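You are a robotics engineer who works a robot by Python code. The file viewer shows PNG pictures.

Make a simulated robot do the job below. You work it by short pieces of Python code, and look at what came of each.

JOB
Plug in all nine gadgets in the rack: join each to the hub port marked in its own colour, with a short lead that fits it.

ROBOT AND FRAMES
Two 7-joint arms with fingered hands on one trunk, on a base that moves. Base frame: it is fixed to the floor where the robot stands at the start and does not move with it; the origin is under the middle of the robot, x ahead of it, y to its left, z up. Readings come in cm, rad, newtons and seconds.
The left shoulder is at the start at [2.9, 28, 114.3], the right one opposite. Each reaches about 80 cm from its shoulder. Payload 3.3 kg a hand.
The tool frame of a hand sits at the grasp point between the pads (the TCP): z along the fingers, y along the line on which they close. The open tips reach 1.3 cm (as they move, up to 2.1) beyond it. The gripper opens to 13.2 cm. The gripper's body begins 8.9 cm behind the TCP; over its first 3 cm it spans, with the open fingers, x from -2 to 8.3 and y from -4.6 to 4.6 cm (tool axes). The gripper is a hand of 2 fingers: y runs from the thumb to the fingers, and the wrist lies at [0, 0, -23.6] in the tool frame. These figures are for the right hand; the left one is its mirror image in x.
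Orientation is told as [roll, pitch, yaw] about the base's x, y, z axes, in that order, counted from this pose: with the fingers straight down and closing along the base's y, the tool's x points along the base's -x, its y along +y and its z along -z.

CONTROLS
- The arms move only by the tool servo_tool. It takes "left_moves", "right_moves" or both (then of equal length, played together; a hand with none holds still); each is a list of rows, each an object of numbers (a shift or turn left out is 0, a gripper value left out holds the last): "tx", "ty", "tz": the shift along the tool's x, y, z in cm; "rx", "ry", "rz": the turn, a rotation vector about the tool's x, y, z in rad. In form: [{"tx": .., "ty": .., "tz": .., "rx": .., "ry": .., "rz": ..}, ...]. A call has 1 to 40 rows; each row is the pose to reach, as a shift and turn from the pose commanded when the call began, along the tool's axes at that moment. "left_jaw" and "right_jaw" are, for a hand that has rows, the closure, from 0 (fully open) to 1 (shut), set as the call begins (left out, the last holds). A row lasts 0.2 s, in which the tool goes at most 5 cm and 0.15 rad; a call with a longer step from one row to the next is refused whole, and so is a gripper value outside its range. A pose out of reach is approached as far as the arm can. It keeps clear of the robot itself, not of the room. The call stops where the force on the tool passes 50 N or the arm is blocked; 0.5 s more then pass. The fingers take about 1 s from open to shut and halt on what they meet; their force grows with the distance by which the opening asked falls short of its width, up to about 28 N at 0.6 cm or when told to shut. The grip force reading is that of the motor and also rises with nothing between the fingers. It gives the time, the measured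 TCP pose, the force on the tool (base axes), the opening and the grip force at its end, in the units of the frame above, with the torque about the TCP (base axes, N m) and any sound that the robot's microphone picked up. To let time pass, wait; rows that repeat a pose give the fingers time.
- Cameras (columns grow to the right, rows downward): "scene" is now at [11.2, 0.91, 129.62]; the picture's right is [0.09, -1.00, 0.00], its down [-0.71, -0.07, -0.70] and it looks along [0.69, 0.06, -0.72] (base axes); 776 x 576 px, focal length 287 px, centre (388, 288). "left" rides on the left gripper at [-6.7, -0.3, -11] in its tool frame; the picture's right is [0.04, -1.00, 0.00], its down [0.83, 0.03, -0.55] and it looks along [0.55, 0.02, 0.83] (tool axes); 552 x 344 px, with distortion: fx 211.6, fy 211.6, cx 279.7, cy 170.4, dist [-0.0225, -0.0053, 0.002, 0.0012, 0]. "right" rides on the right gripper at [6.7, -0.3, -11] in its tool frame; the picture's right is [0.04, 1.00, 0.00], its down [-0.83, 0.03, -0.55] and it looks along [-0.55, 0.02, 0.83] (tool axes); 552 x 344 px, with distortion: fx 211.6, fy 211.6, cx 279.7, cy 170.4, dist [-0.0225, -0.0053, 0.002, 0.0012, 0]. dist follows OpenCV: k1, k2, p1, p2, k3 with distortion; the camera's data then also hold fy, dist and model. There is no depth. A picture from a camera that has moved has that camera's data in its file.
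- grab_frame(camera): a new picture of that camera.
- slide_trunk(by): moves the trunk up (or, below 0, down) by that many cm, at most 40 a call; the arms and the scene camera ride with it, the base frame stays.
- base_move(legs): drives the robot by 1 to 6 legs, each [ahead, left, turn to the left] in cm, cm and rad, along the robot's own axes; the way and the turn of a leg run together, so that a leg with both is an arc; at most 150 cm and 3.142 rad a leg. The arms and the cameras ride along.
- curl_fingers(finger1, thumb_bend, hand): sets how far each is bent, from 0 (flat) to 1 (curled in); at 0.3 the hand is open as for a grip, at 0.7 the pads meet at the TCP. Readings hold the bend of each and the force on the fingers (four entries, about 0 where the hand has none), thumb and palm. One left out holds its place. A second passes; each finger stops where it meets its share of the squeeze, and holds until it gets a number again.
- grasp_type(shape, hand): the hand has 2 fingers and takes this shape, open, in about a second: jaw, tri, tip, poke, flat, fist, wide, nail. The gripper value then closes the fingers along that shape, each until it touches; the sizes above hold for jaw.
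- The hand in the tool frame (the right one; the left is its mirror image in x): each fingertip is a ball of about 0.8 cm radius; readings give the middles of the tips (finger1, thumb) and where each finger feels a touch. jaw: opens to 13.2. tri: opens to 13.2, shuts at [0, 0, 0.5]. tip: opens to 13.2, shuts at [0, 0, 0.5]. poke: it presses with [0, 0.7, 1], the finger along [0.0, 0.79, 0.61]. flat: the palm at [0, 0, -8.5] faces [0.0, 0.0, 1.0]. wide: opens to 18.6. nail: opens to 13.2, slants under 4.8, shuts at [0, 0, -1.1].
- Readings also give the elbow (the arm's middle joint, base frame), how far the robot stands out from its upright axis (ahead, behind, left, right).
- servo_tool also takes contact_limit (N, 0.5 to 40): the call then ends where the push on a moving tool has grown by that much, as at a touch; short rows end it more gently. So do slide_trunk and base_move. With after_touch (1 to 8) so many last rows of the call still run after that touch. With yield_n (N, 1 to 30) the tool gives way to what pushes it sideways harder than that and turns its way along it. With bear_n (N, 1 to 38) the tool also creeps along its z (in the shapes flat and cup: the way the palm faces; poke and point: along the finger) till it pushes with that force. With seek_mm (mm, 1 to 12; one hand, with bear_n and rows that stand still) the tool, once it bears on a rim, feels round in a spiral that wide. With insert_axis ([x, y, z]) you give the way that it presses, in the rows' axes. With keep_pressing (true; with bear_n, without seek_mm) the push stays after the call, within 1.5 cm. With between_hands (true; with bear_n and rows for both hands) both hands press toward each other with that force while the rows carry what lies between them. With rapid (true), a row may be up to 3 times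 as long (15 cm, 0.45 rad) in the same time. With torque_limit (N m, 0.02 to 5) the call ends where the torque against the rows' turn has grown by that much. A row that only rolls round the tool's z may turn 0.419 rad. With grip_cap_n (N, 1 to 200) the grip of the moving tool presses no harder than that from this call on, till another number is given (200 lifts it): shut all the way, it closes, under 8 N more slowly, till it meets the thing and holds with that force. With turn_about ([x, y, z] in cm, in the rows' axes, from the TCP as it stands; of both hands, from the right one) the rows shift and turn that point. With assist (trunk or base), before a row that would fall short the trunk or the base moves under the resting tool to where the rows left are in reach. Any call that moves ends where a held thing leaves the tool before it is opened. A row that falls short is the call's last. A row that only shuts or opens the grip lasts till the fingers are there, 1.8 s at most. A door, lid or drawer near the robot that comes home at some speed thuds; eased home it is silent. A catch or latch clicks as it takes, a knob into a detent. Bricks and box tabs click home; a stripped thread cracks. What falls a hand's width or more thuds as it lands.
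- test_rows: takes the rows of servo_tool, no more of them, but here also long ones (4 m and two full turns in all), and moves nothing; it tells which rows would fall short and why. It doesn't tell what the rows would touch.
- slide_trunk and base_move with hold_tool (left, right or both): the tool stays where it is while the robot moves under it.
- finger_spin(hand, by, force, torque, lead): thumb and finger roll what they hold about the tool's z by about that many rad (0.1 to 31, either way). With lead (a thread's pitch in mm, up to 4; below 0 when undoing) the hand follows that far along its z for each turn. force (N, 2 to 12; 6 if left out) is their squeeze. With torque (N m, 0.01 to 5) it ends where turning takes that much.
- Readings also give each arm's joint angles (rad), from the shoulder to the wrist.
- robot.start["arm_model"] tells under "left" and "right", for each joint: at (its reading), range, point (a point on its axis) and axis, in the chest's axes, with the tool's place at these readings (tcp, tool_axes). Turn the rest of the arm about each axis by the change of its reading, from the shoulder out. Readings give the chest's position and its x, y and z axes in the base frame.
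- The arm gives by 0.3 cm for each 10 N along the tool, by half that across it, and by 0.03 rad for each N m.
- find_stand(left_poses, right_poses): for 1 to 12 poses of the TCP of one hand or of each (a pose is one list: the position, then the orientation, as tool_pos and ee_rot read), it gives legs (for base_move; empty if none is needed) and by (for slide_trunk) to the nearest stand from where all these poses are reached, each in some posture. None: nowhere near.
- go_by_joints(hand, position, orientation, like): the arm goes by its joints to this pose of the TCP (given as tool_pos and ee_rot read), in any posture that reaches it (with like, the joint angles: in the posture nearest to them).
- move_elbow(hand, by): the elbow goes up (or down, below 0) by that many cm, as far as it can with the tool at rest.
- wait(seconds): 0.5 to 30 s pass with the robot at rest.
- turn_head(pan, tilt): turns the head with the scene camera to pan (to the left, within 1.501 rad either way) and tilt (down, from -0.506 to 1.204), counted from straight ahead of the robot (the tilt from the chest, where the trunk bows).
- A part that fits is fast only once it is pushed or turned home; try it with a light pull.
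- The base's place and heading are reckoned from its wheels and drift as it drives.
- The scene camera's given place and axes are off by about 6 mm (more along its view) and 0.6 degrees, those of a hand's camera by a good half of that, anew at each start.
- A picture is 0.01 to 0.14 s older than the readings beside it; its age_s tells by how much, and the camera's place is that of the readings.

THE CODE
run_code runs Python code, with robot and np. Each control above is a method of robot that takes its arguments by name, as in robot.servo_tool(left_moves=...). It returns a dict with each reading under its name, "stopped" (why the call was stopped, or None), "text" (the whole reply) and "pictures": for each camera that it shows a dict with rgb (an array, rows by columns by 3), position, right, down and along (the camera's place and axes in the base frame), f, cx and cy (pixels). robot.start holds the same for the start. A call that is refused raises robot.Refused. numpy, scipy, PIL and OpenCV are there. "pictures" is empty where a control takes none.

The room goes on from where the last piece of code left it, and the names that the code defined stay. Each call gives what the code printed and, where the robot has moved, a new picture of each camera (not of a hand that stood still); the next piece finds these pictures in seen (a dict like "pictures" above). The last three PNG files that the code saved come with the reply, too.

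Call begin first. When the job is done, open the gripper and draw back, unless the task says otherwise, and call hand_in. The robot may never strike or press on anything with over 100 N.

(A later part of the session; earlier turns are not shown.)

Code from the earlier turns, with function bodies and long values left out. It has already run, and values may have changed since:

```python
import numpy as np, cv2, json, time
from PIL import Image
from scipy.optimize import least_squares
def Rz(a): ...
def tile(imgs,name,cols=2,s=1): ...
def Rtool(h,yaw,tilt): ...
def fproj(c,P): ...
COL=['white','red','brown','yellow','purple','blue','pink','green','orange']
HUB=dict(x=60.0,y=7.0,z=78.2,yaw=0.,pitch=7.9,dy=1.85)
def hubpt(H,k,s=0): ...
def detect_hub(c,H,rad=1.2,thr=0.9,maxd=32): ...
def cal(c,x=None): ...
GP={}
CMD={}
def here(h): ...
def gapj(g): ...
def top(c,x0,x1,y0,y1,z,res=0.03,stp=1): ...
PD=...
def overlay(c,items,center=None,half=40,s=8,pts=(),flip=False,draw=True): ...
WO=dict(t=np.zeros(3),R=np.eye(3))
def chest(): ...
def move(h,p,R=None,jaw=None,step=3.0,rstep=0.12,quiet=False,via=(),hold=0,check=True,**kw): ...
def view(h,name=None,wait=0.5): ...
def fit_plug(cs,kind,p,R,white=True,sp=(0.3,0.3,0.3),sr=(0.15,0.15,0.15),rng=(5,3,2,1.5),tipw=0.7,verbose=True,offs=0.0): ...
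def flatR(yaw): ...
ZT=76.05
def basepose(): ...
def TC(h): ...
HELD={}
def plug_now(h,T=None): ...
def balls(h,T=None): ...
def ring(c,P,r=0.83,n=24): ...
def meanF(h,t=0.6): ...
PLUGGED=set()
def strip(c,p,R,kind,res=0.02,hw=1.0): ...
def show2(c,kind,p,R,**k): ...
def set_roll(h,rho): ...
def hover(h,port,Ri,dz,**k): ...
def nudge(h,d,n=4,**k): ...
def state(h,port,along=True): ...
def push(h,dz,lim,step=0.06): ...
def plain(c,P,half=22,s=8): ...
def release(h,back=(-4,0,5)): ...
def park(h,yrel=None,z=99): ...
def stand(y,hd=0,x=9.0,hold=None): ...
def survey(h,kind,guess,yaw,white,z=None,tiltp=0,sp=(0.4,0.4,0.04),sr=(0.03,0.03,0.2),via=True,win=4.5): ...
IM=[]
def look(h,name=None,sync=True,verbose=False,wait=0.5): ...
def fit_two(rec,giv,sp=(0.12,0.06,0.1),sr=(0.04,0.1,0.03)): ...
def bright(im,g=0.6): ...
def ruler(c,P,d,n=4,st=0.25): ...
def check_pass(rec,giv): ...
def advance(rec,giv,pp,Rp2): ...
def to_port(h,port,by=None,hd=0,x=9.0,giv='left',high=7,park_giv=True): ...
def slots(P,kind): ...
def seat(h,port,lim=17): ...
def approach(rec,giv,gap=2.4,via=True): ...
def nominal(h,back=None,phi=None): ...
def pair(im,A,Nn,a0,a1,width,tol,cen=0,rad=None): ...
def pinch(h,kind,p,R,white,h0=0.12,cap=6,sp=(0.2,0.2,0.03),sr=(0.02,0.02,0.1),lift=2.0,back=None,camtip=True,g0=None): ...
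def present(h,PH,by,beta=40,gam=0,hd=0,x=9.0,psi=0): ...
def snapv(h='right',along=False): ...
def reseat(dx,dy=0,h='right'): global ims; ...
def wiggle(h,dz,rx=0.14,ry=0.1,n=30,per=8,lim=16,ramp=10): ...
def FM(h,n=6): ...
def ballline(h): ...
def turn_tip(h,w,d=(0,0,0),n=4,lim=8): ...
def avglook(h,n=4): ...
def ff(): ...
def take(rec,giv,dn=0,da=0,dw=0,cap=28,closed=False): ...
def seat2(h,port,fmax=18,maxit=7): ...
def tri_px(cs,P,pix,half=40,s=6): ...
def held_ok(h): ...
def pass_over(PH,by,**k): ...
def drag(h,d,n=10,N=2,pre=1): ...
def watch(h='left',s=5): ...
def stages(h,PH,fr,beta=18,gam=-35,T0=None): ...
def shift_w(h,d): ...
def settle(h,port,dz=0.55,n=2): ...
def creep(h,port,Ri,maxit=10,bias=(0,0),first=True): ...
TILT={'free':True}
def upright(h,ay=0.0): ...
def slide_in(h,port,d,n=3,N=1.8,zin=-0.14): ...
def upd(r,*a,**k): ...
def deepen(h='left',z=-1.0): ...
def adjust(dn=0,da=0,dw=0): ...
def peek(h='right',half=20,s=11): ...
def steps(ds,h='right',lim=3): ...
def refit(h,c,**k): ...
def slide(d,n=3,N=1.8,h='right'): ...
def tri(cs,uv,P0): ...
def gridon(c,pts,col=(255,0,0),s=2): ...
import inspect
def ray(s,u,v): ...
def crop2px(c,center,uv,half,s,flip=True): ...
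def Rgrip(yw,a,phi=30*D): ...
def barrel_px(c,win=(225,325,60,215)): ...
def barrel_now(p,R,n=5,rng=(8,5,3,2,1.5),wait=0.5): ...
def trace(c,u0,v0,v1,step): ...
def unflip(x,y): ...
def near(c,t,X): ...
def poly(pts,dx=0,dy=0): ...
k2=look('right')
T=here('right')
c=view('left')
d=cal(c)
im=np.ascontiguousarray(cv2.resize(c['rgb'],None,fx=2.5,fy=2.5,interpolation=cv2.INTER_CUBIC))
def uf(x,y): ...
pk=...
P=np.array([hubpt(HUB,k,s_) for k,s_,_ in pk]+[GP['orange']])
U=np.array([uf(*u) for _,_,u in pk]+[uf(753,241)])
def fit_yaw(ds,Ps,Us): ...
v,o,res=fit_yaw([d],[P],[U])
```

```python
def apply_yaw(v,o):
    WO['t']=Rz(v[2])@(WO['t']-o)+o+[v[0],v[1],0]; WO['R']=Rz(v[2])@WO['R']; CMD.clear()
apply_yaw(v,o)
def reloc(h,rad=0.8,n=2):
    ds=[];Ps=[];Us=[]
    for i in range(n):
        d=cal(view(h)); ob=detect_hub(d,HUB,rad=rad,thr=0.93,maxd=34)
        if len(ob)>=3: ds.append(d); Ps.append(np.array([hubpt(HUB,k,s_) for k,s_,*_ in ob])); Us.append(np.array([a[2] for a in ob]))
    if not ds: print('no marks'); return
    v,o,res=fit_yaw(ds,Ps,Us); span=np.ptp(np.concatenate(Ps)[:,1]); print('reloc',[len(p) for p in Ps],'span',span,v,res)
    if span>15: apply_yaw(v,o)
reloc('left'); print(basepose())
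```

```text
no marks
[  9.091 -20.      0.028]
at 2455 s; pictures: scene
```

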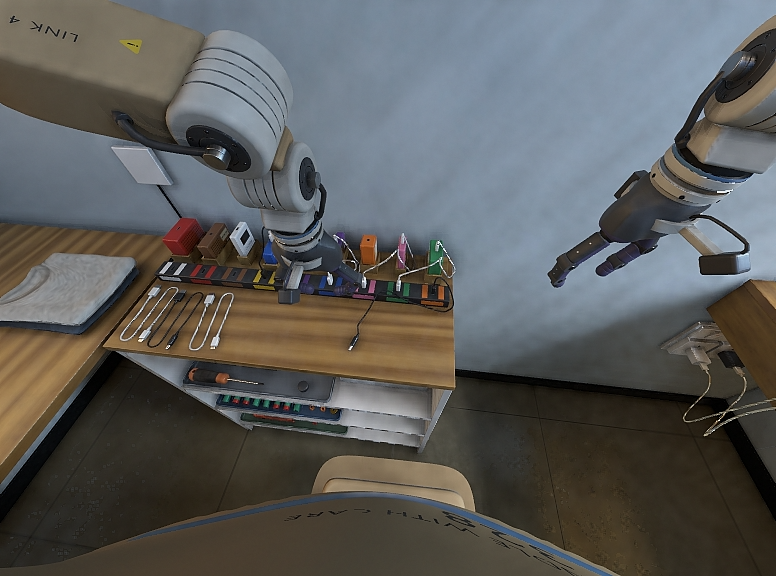

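```python
move('left',(47,-7,81),Rtool('left',0,0),step=2,contact_limit=3,quiet=True,jaw=gapj(1.6))
reloc('left')
c=look('left'); print(c['nm'],c['shift'])
im=np.ascontiguousarray(cv2.resize(c['rgb'],None,fx=2.5,fy=2.5,interpolation=cv2.INTER_CUBIC))
for k in range(9):
    for s_ in (-1,1):
        w=fproj(c,hubpt(HUB,k,s_))[0]
        if np.all(np.abs(w)<2000): cv2.circle(im,tuple(int(x) for x in w*2.5+0.75),3,(0,255,0),-1)
Image.fromarray(im[::-1,::-1]).save('a.png')
```

```text
reloc [3, 3] span 19.538887291771687 [ 0.203 -0.061  0.002] 0.17412698066931398
1 [0.005 0.01  0.01 ]
at 2461 s; pictures: scene, left, a.png
```

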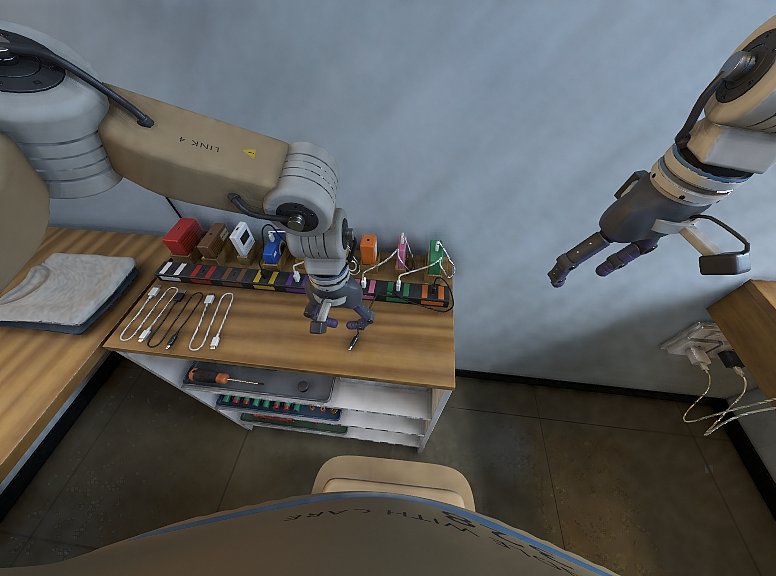

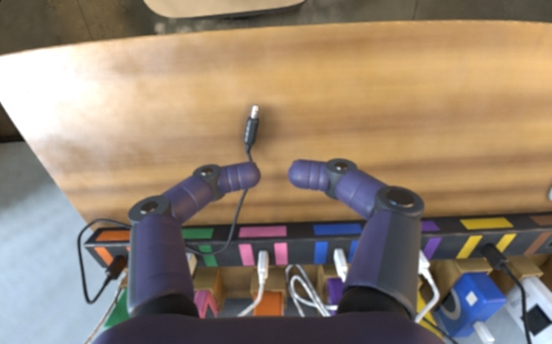

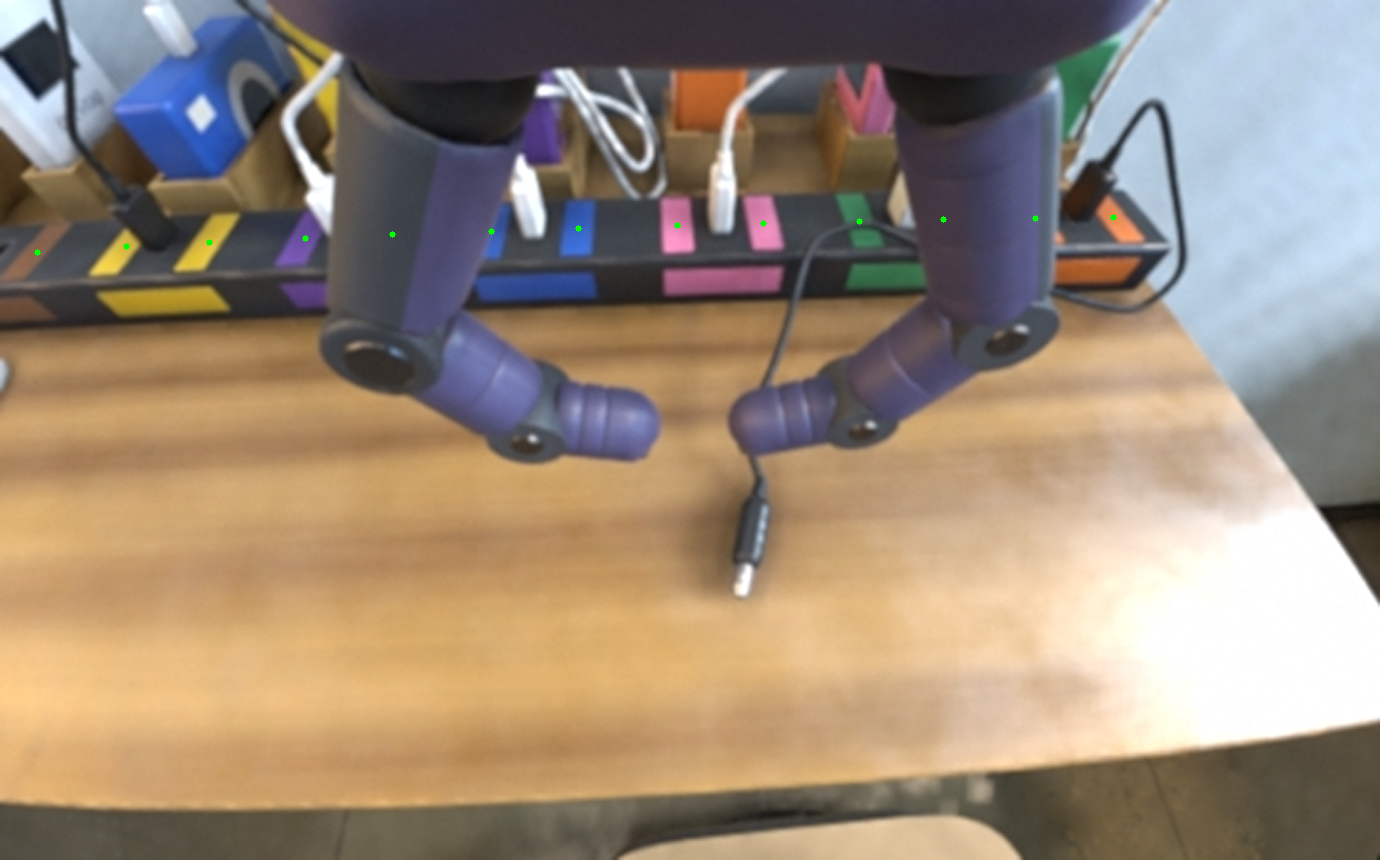

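```python
c=look('left'); w=np.array([(1379-744)/2.5,(859-566)/2.5])
s_=least_squares(lambda v:fproj(c,np.array([v[0],v[1],ZT+0.475]))[0]-w,[45,-9]); print(s_.x)
pp,Rp=survey('left','B',s_.x,173,False,via=False)
```

```text
[45.559 -8.593]
left pos [45.89 -8.64 79.58] rot [-0.006 -0.001  3.021] F [-0.2, 0.3, -0.6] gap 1.58 grip 0.1 q [ 1.83  0.07 -2.09  1.69 -1.06  0.15  1.46] | stop: None
fit B p [45.617 -8.706 76.52 ] a [-0.958  0.287  0.013] n [ 0.013 -0.003  1.   ] d [-0.072  0.105 -0.005  0.    -0.013 -0.169] pts [66] rms 0.32 offs
at 2466 s; pictures: scene, left, a.png
```

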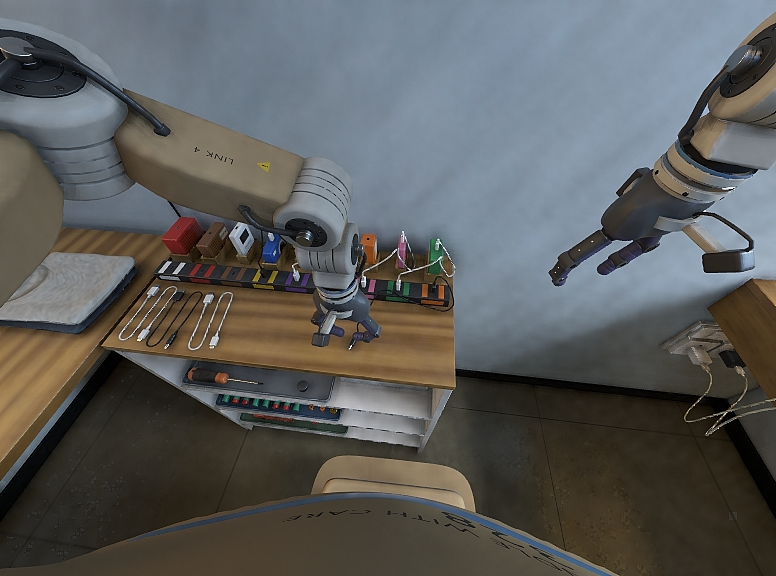

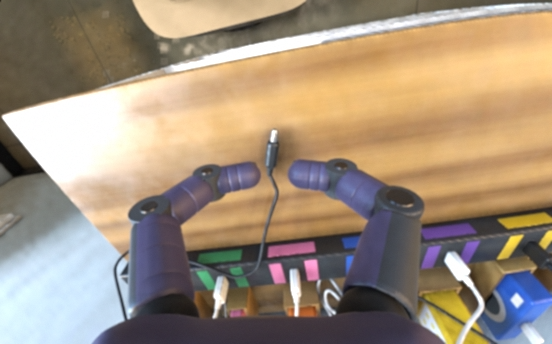

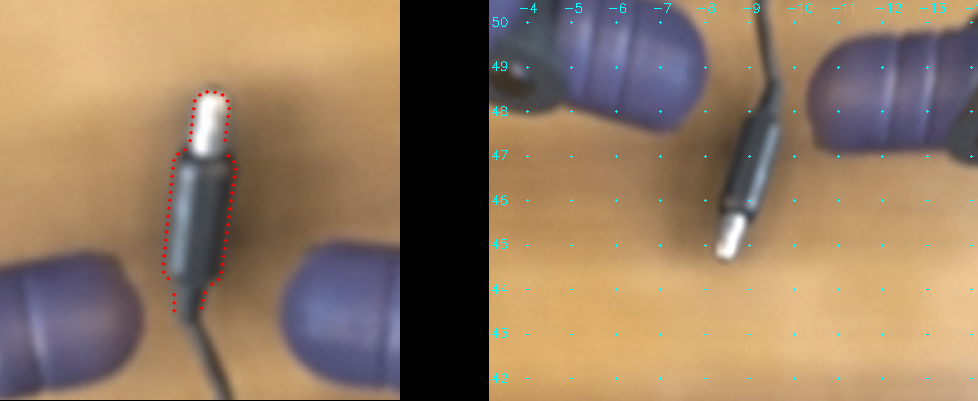

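```python
PD['B'].update(W=0.9,T=0.9,L=2.25,l=0.94)
pinch('left','B',pp,Rp,False,h0=0.07,back=0.52,press=2.5,lift=1.5)
```

```text
before closing [-0.378 -0.044 -0.796] tcp z 75.71
pressed z 75.65 [-0.2, -0.4, 2.3]
held [-0.39  -0.111 -0.993] [-0.997 -0.017 -0.077] gap 0.66 [4.3, 0.1, 0.0, 0.0, 4.3, 0.1] [[0.05, 0.41, -1.18], [-0.03, -0.5, -1.21]]
at 2474 s; pictures: scene, left, a.png
```

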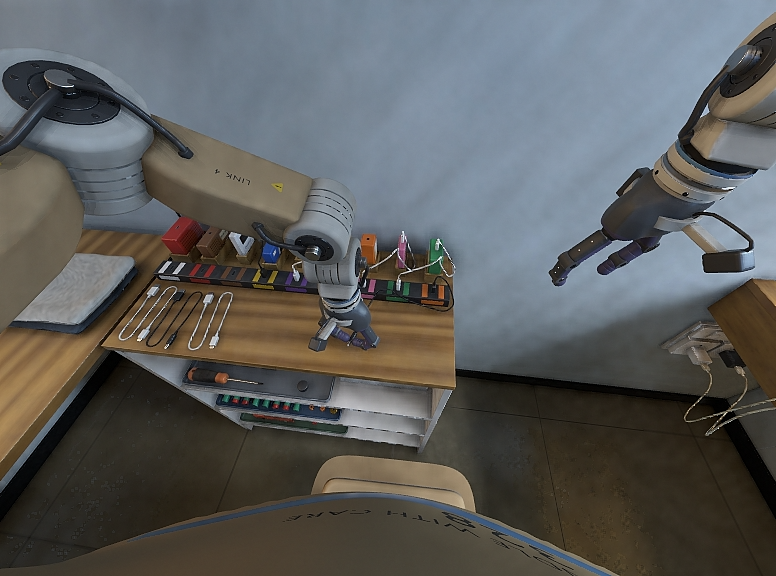

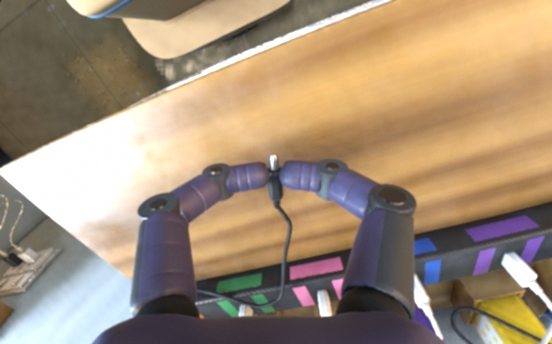

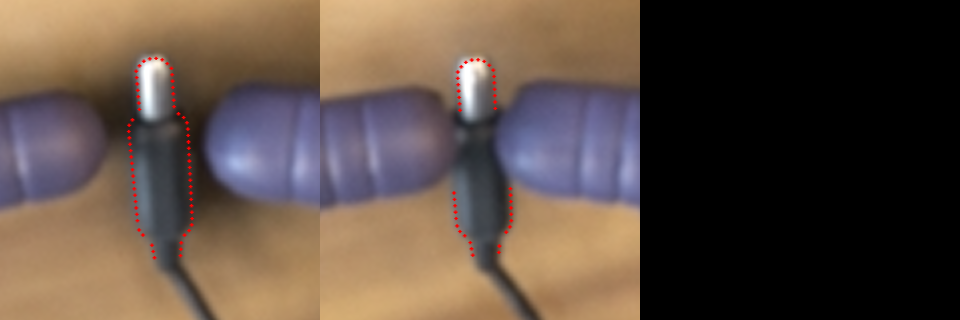

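```python
deepen('left',-1.15)
stand(-3,hold='left')
im=watch()
SG=stages('left',(49.5,-7.5,90.5),(0.25,0.5,0.75,1.0)); move('left',*SG[-1],via=SG[:-1],step=1.0,rstep=0.07,quiet=True)
im=watch(); deepen('left',-1.15)
approach('right','left'); advance('right','left',*plug_now('left')); tile(IM,'a.png',2,s=1.4)
```

```text
[-0.493 -0.12  -1.15 ]
base [  9.228 -10.807   0.028] None
in hand [-0.505 -0.137 -1.147] a [-0.995 -0.024 -0.098] n [ 0.099 -0.005 -0.995] gap 0.66 [4.3, 4.3] [[0.02, 0.46, -1.17], [0.02, -0.52, -1.25]]
in hand [-0.594 -0.144 -1.141] a [-0.99   0.011 -0.143] n [ 0.143  0.015 -0.99 ] gap 0.66 [4.2, 4.3] [[0.0, 0.4, -1.2], [0.0, -0.51, -1.2]]
[-0.6   -0.144 -1.15 ]
ball mid in plug frame [-1.541  0.102  0.19 ]
at 2493 s; pictures: scene, right, left, a.png
```

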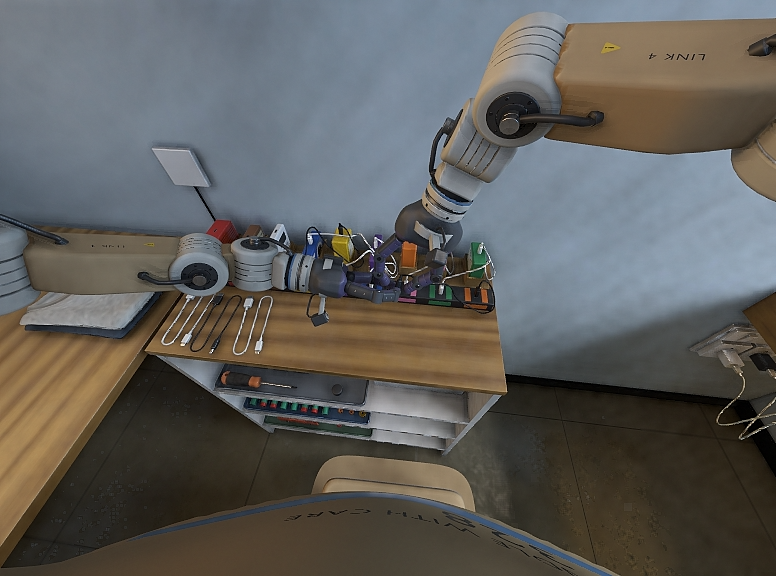

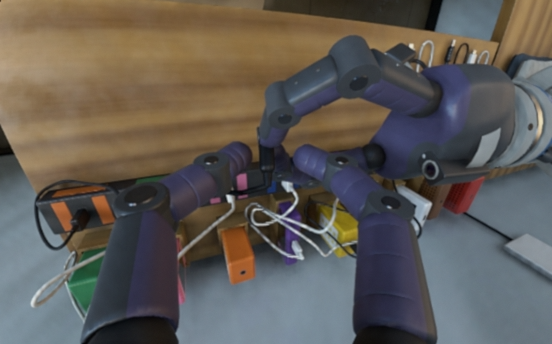

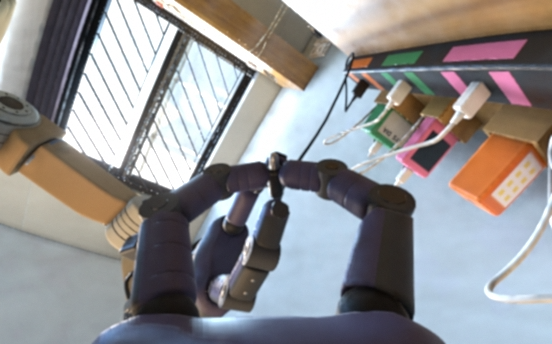

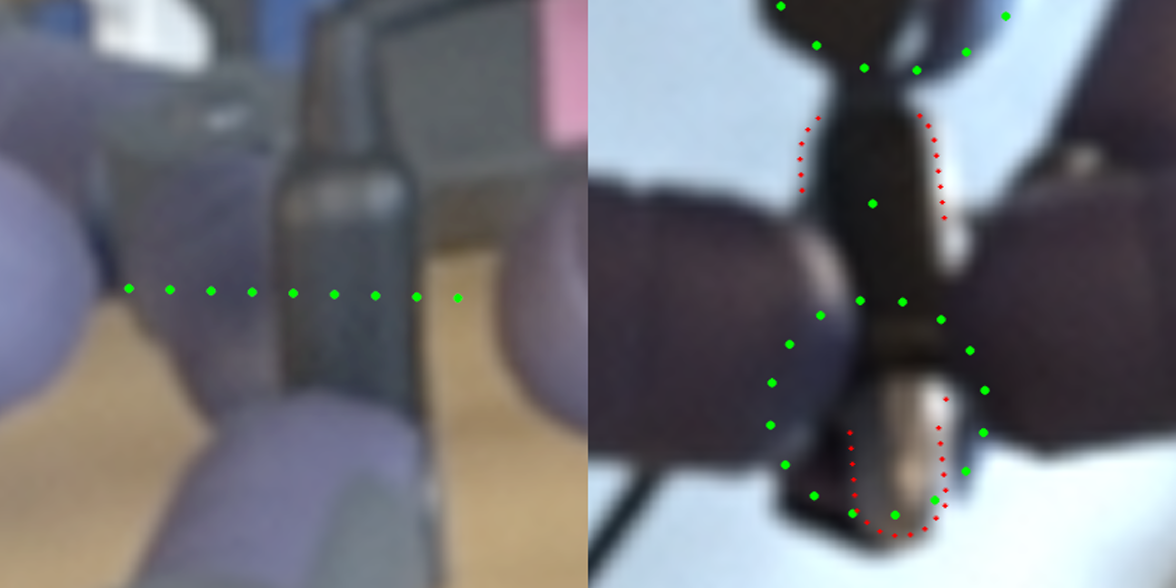

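```python
adjust(dn=-0.33,da=-0.15,dw=0)
cl=look('left'); pp,Rp2=plug_now('left')
big=bright(overlay(cl,[('B',pp,Rp2)],center=pp-1.6*Rp2[:,0],half=40,s=7,flip=True,draw=False,pts=sum([ring(cl,b,0.77,16) for b in balls('right')],[])),0.5)
tile([cv2.resize(IM[0],(560,560)),big],'a.png',2,s=1.4*420/560)
```

```text
ball mid in plug frame [-1.636  0.167 -0.31 ]
at 2495 s; pictures: scene, right, a.png
```

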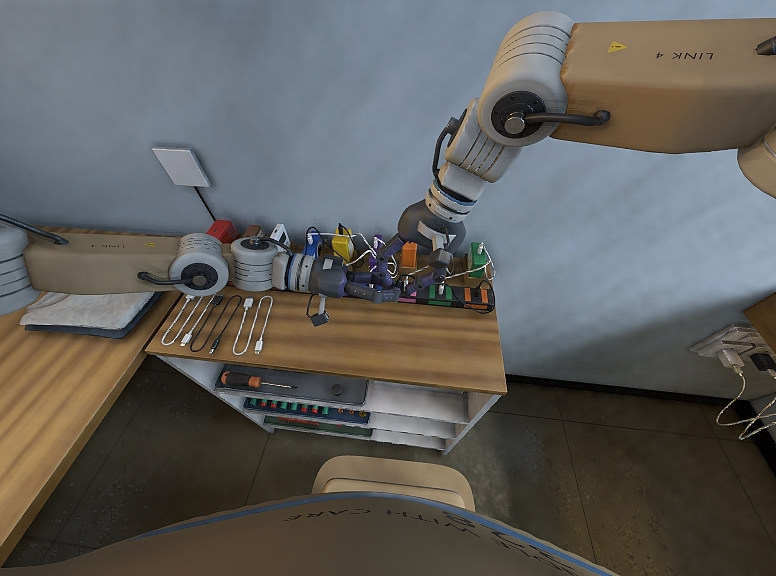

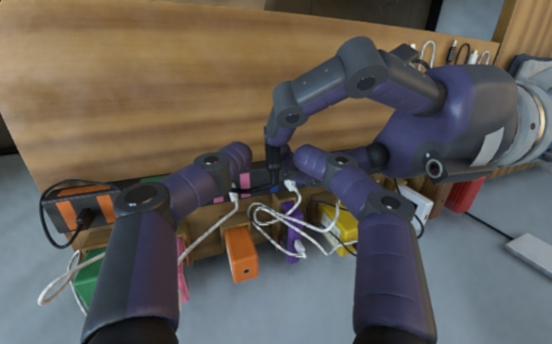

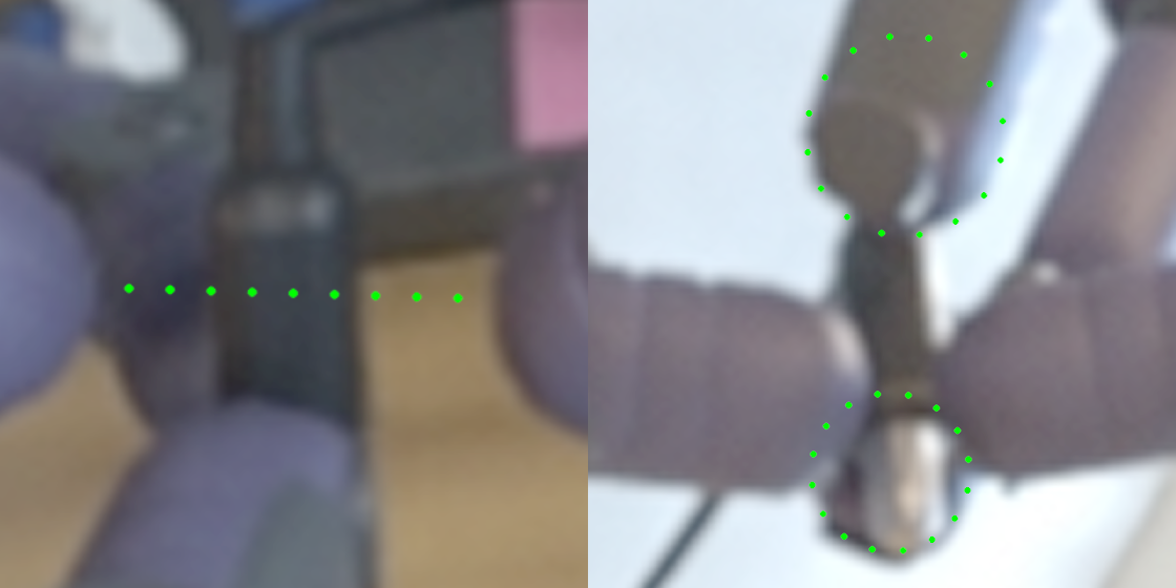

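```python
take('right','left',dn=0.03,da=0,dw=0.02); ff()
```

```text
closed [6.9, 0.0, 0.0, 0.0, 7.3, 0.0] [[0.03, 0.5, 0.42], [-0.02, -0.38, 0.42]]
firm 0.69 [25.8, 0.0, 0.0, 0.1, 25.9, 0.0] [[0.02, 0.58, 0.42], [0.0, -0.42, 0.4]]
lean change 0.053 shift seen [ 0.048 -0.055 -0.004]
refit front 52 w0.90 relief 50 w0.58 a [-0.641  0.144 -0.754] ball [-1.218  0.    -0.193]
right 0.69 [25.9, 0.0, 0.0, 0.0, 26.0, 0.0] [[-0.01, 0.65, 0.39], [-0.07, -0.45, 0.4]] [[-0.04, 1.1, 0.44], [-0.07, -0.94, 0.34]]
left 3.22 [0.1, 0.1, 0.0, 0.1, 0.0, 0.0] None [[0.03, 2.35, -1.12], [0.02, -2.45, -1.16]]
at 2505 s; pictures: scene, right, left, a.png
```

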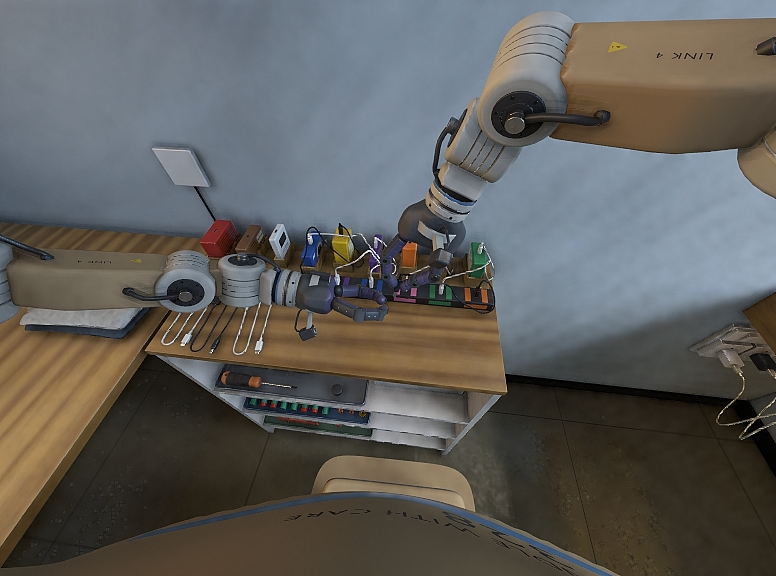

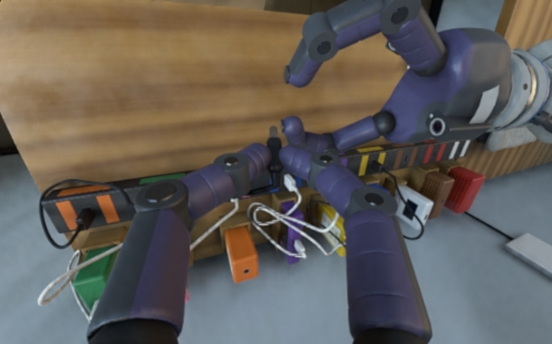

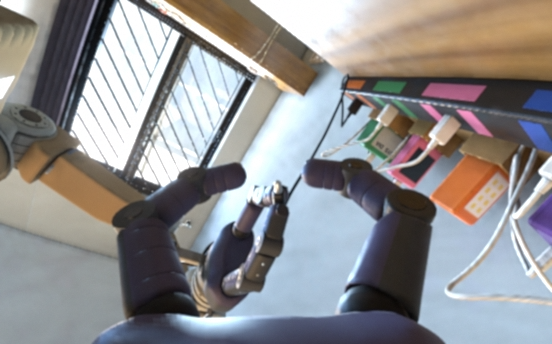

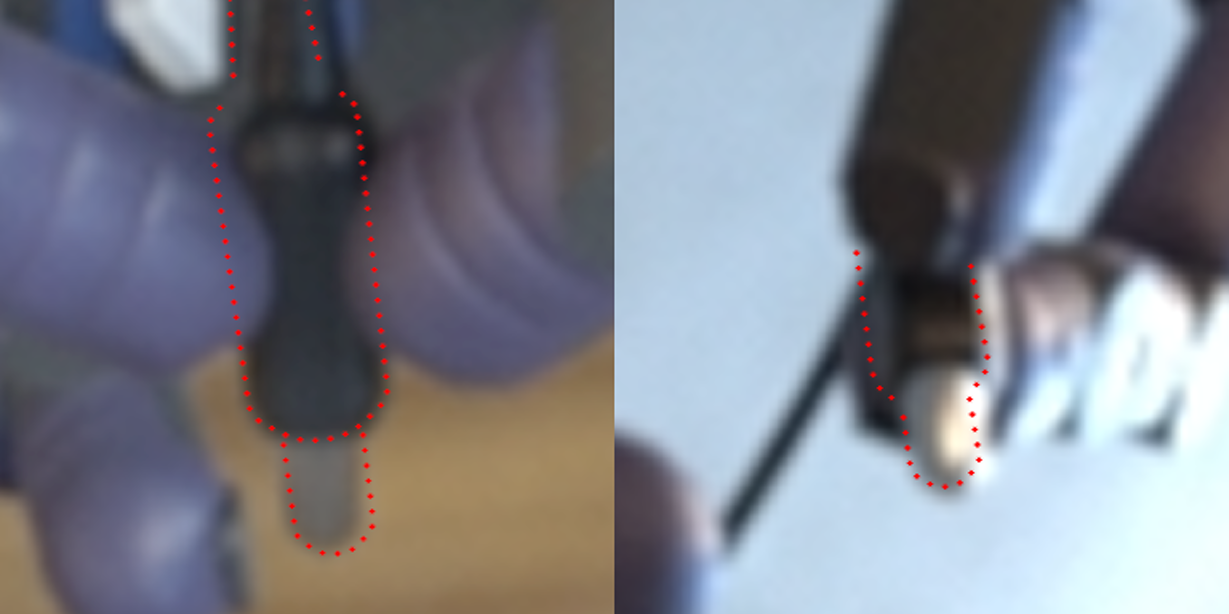

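```python
nominal('right',back=1.25); print(HELD['right'])
TILT['free']=False
port=GP['orange']
Ri=to_port('right',port,by=0)
```

```text
('B', array([0.689, 0.   , 1.543]), array([[ 0.551,  0.834,  0.   ],
       [-0.   ,  0.   ,  1.   ],
       [ 0.834, -0.551,  0.   ]]), False)
base [ 9.169 -0.276  0.002] None
refit front 109 w0.88 relief 94 w0.48 a [ 0.003  0.002 -1.   ] ball [-1.226  0.    -0.05 ]
tip-port [-0.116 -0.039  1.219] nm 1
at 2522 s; pictures: scene, right, left, a.png
```

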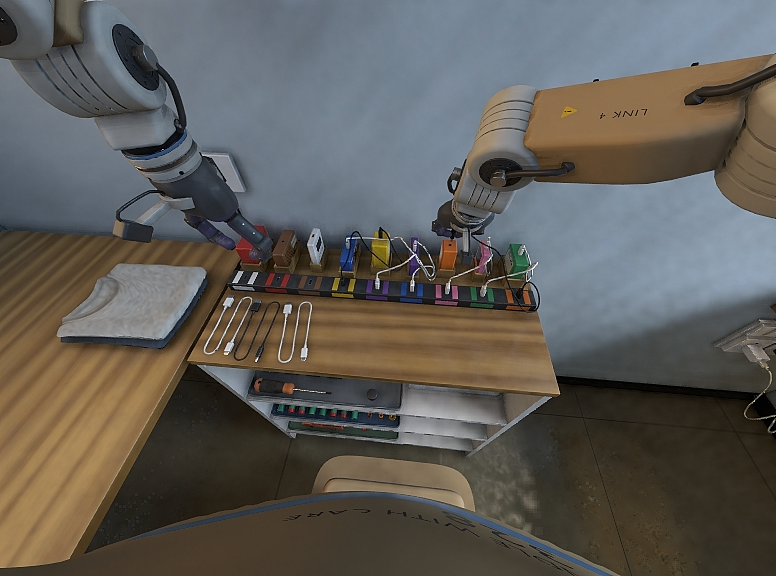

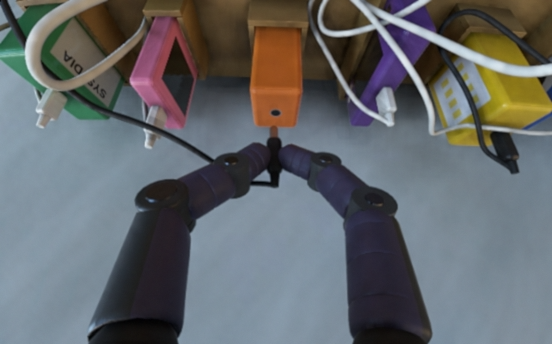

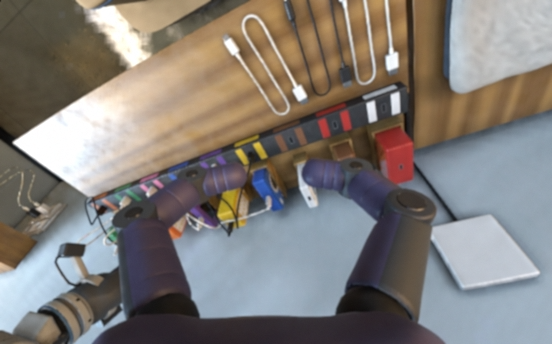

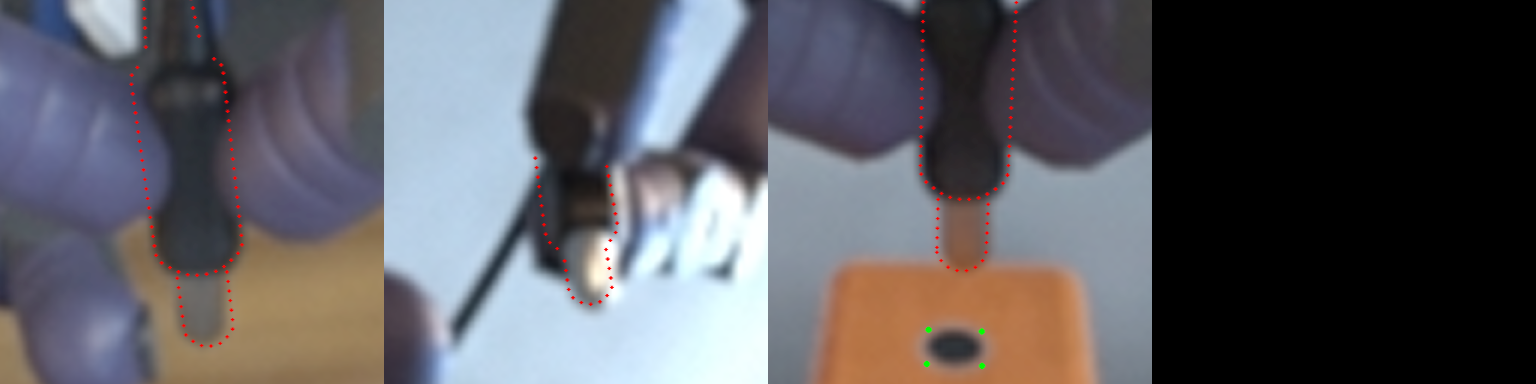

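```python
Ri=settle('right',port,n=1)
creep('right',port,Ri)
```

```text
refit front 103 w0.88 relief 91 w0.48 a [-0.001 -0.004 -1.   ] ball [-1.242  0.    -0.05 ]
tip-port [ 0.153 -0.01   0.34 ] nm 1
tip-port [ 0.153 -0.008  0.34 ] tilt -0.004 F [-0.29, -0.09, -0.1] nm 1
tip-port [-0.062  0.054  0.351] tilt -0.004 F [0.21, 0.05, -0.53] nm 1
tip-port [ 0.033 -0.058  0.266] tilt -0.005 F [0.01, -0.18, -0.06] nm 1
tip-port [0.05  0.045 0.227] tilt -0.004 F [-0.11, -0.13, 0.15] nm 1
tip-port [0.064 0.111 0.066] tilt -0.005 F [-0.03, -0.12, -0.32] nm 1
tip-port [-0.029  0.041 -0.02 ] tilt -0.005 F [-0.24, -0.11, -0.07] nm 1
tip-port [ 0.022  0.061 -0.088] tilt -0.004 F [-0.14, 0.36, 2.25] nm 0
at 2533 s; pictures: scene, right, a.png
```

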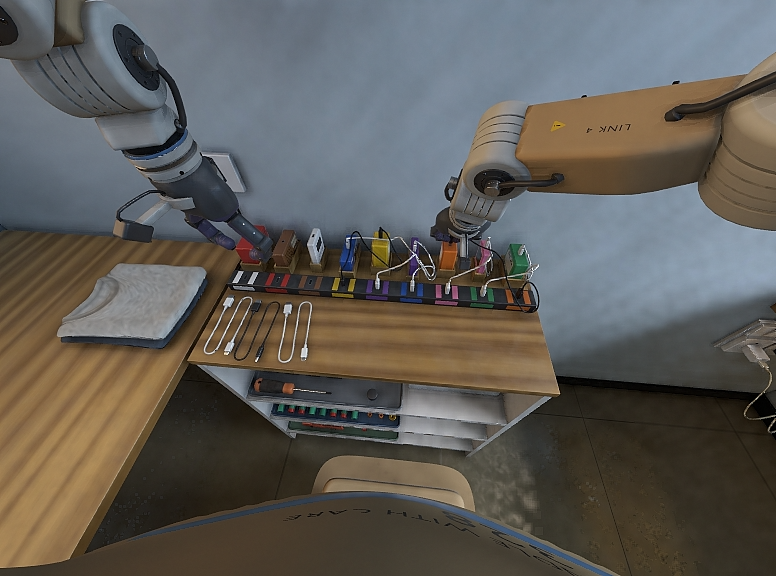

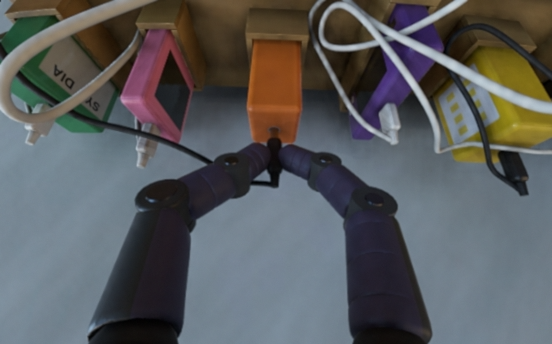

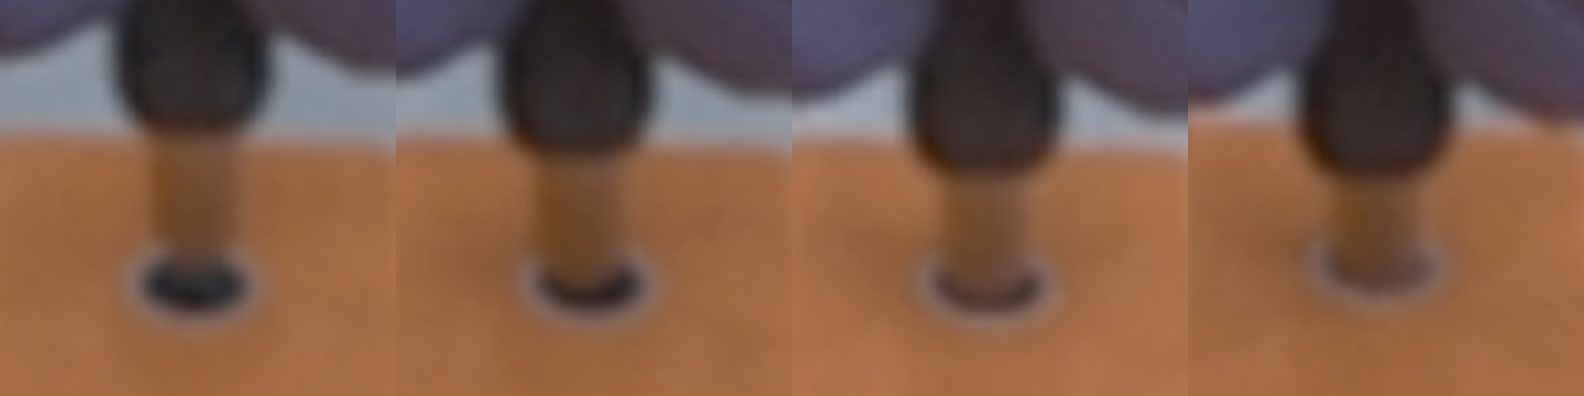

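```python
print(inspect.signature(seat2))
SKIP={'orange'}
seat2('right',port)
```

```text
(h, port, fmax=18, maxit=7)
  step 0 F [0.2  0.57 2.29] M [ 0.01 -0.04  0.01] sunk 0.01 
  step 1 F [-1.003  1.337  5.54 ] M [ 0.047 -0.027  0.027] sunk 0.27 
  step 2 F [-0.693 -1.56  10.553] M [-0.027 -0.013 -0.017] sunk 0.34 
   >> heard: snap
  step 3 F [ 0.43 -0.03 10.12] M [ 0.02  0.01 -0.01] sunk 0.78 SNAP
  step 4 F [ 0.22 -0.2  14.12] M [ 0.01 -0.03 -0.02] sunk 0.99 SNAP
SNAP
at 2545 s; pictures: scene, right, a.png
```

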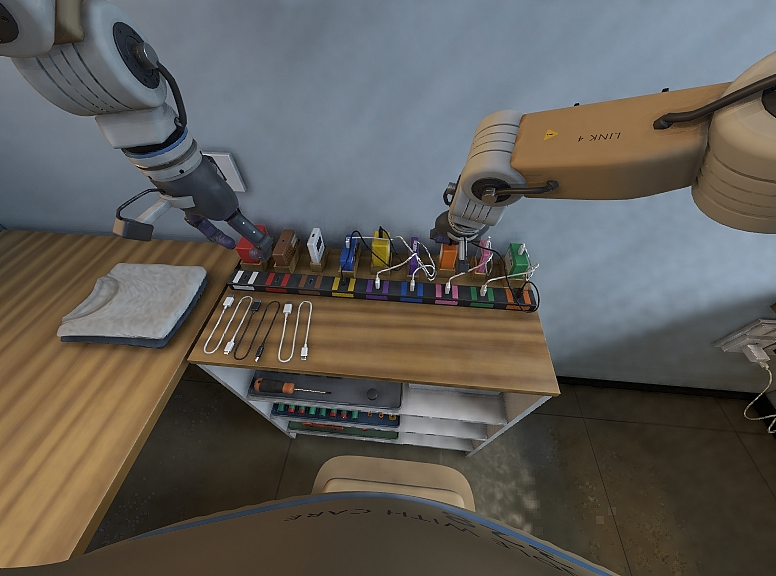

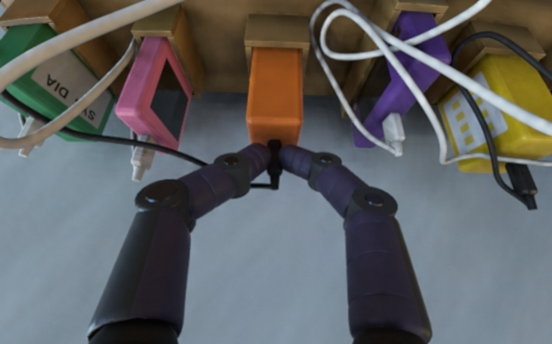

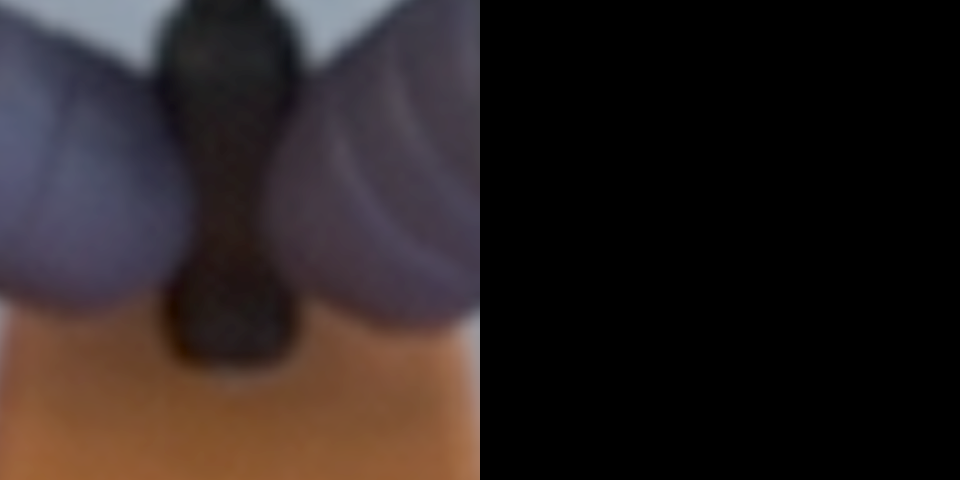

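```python
nudge('right',np.array([0,0,-0.14]),contact_limit=6); print(meanF('right')); ff()
release('right',back=(-1.5,0,4))
SKIP=set(); TILT['free']=True; TILT['skip']=False; PLUGGED.add('orange')
c=avglook('right',2); tile([bright(plain(c,port+[0,0,1],30,9),0.7)],'a.png',1)
```

```text
[ 0.144  0.77  16.579]
right 0.69 [29.2, 0.1, 0.0, 0.0, 29.0, 0.0] [[0.04, 0.71, 0.46], [0.04, -0.38, 0.43]] [[-0.02, 1.03, 0.38], [-0.06, -0.88, 0.41]]
left 3.22 [0.0, 0.0, 0.0, 0.0, 0.1, 0.0] None [[0.03, 2.35, -1.12], [0.02, -2.45, -1.16]]
right pos [63.61 -8.96 92.64] rot [-0.004 -0.579 -0.001] F [0.2, -0.1, 1.5] gap 2.25 grip 0.0 q [ 2.    0.02 -2.02  1.48 -1.11 -0.15  1.47] | stop: None
at 2556 s; pictures: scene, right, a.png
```

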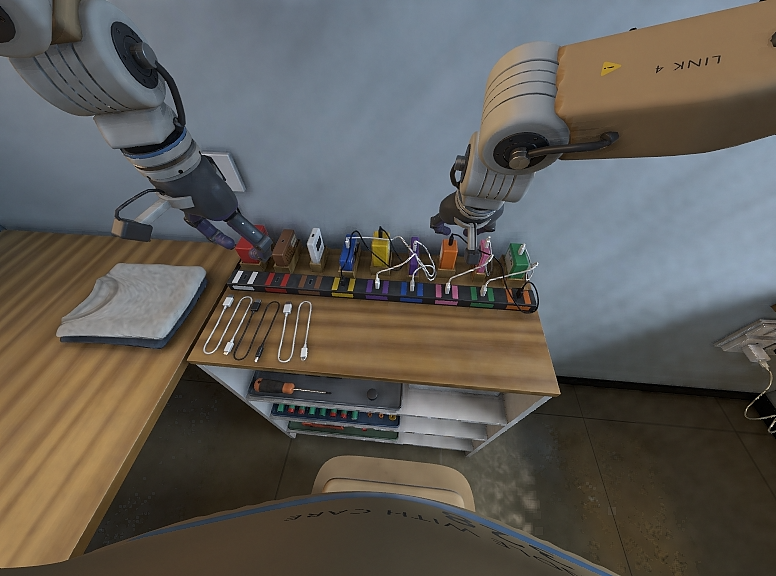

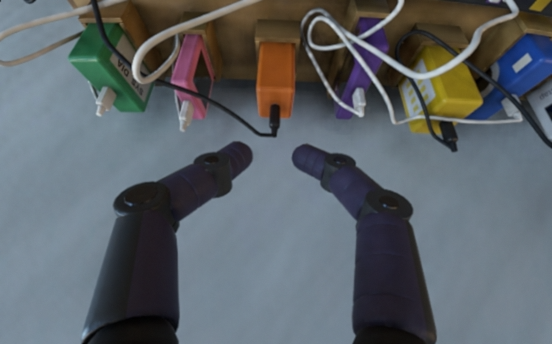

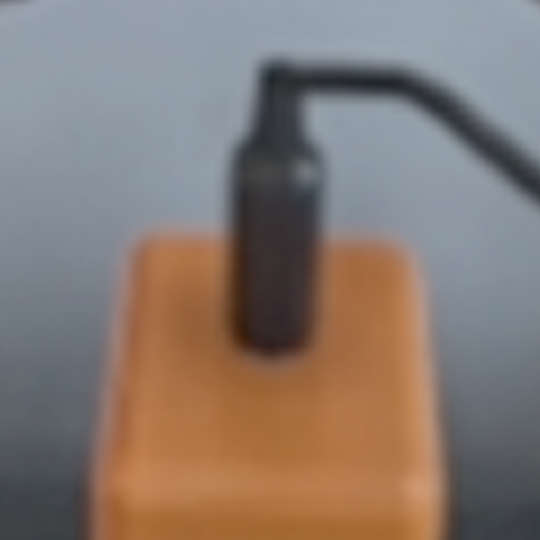

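```python
T=here('right'); move('right',T[0]+[-6,0,5],None,quiet=True,contact_limit=3); park('right'); stand(15)
move('left',(50,30,87),Rtool('left',0,0),step=3,quiet=True,jaw=gapj(4.5)); reloc('left')
move('left',(56,31,88),Rtool('left',0,0),step=3,quiet=True); c=look('left'); print(c['nm'],c['shift'])
Image.fromarray(top(c,38,62,14,46,76.3,0.028)).save('a.png')
```

```text
base [ 8.96  14.45   0.003] None
reloc [3, 3] span 7.7163682937306 [-0.245 -0.11   0.012] 0.28588394165976183
7 [-0.117  0.115  0.029]
at 2570 s; pictures: scene, right, left, a.png
```

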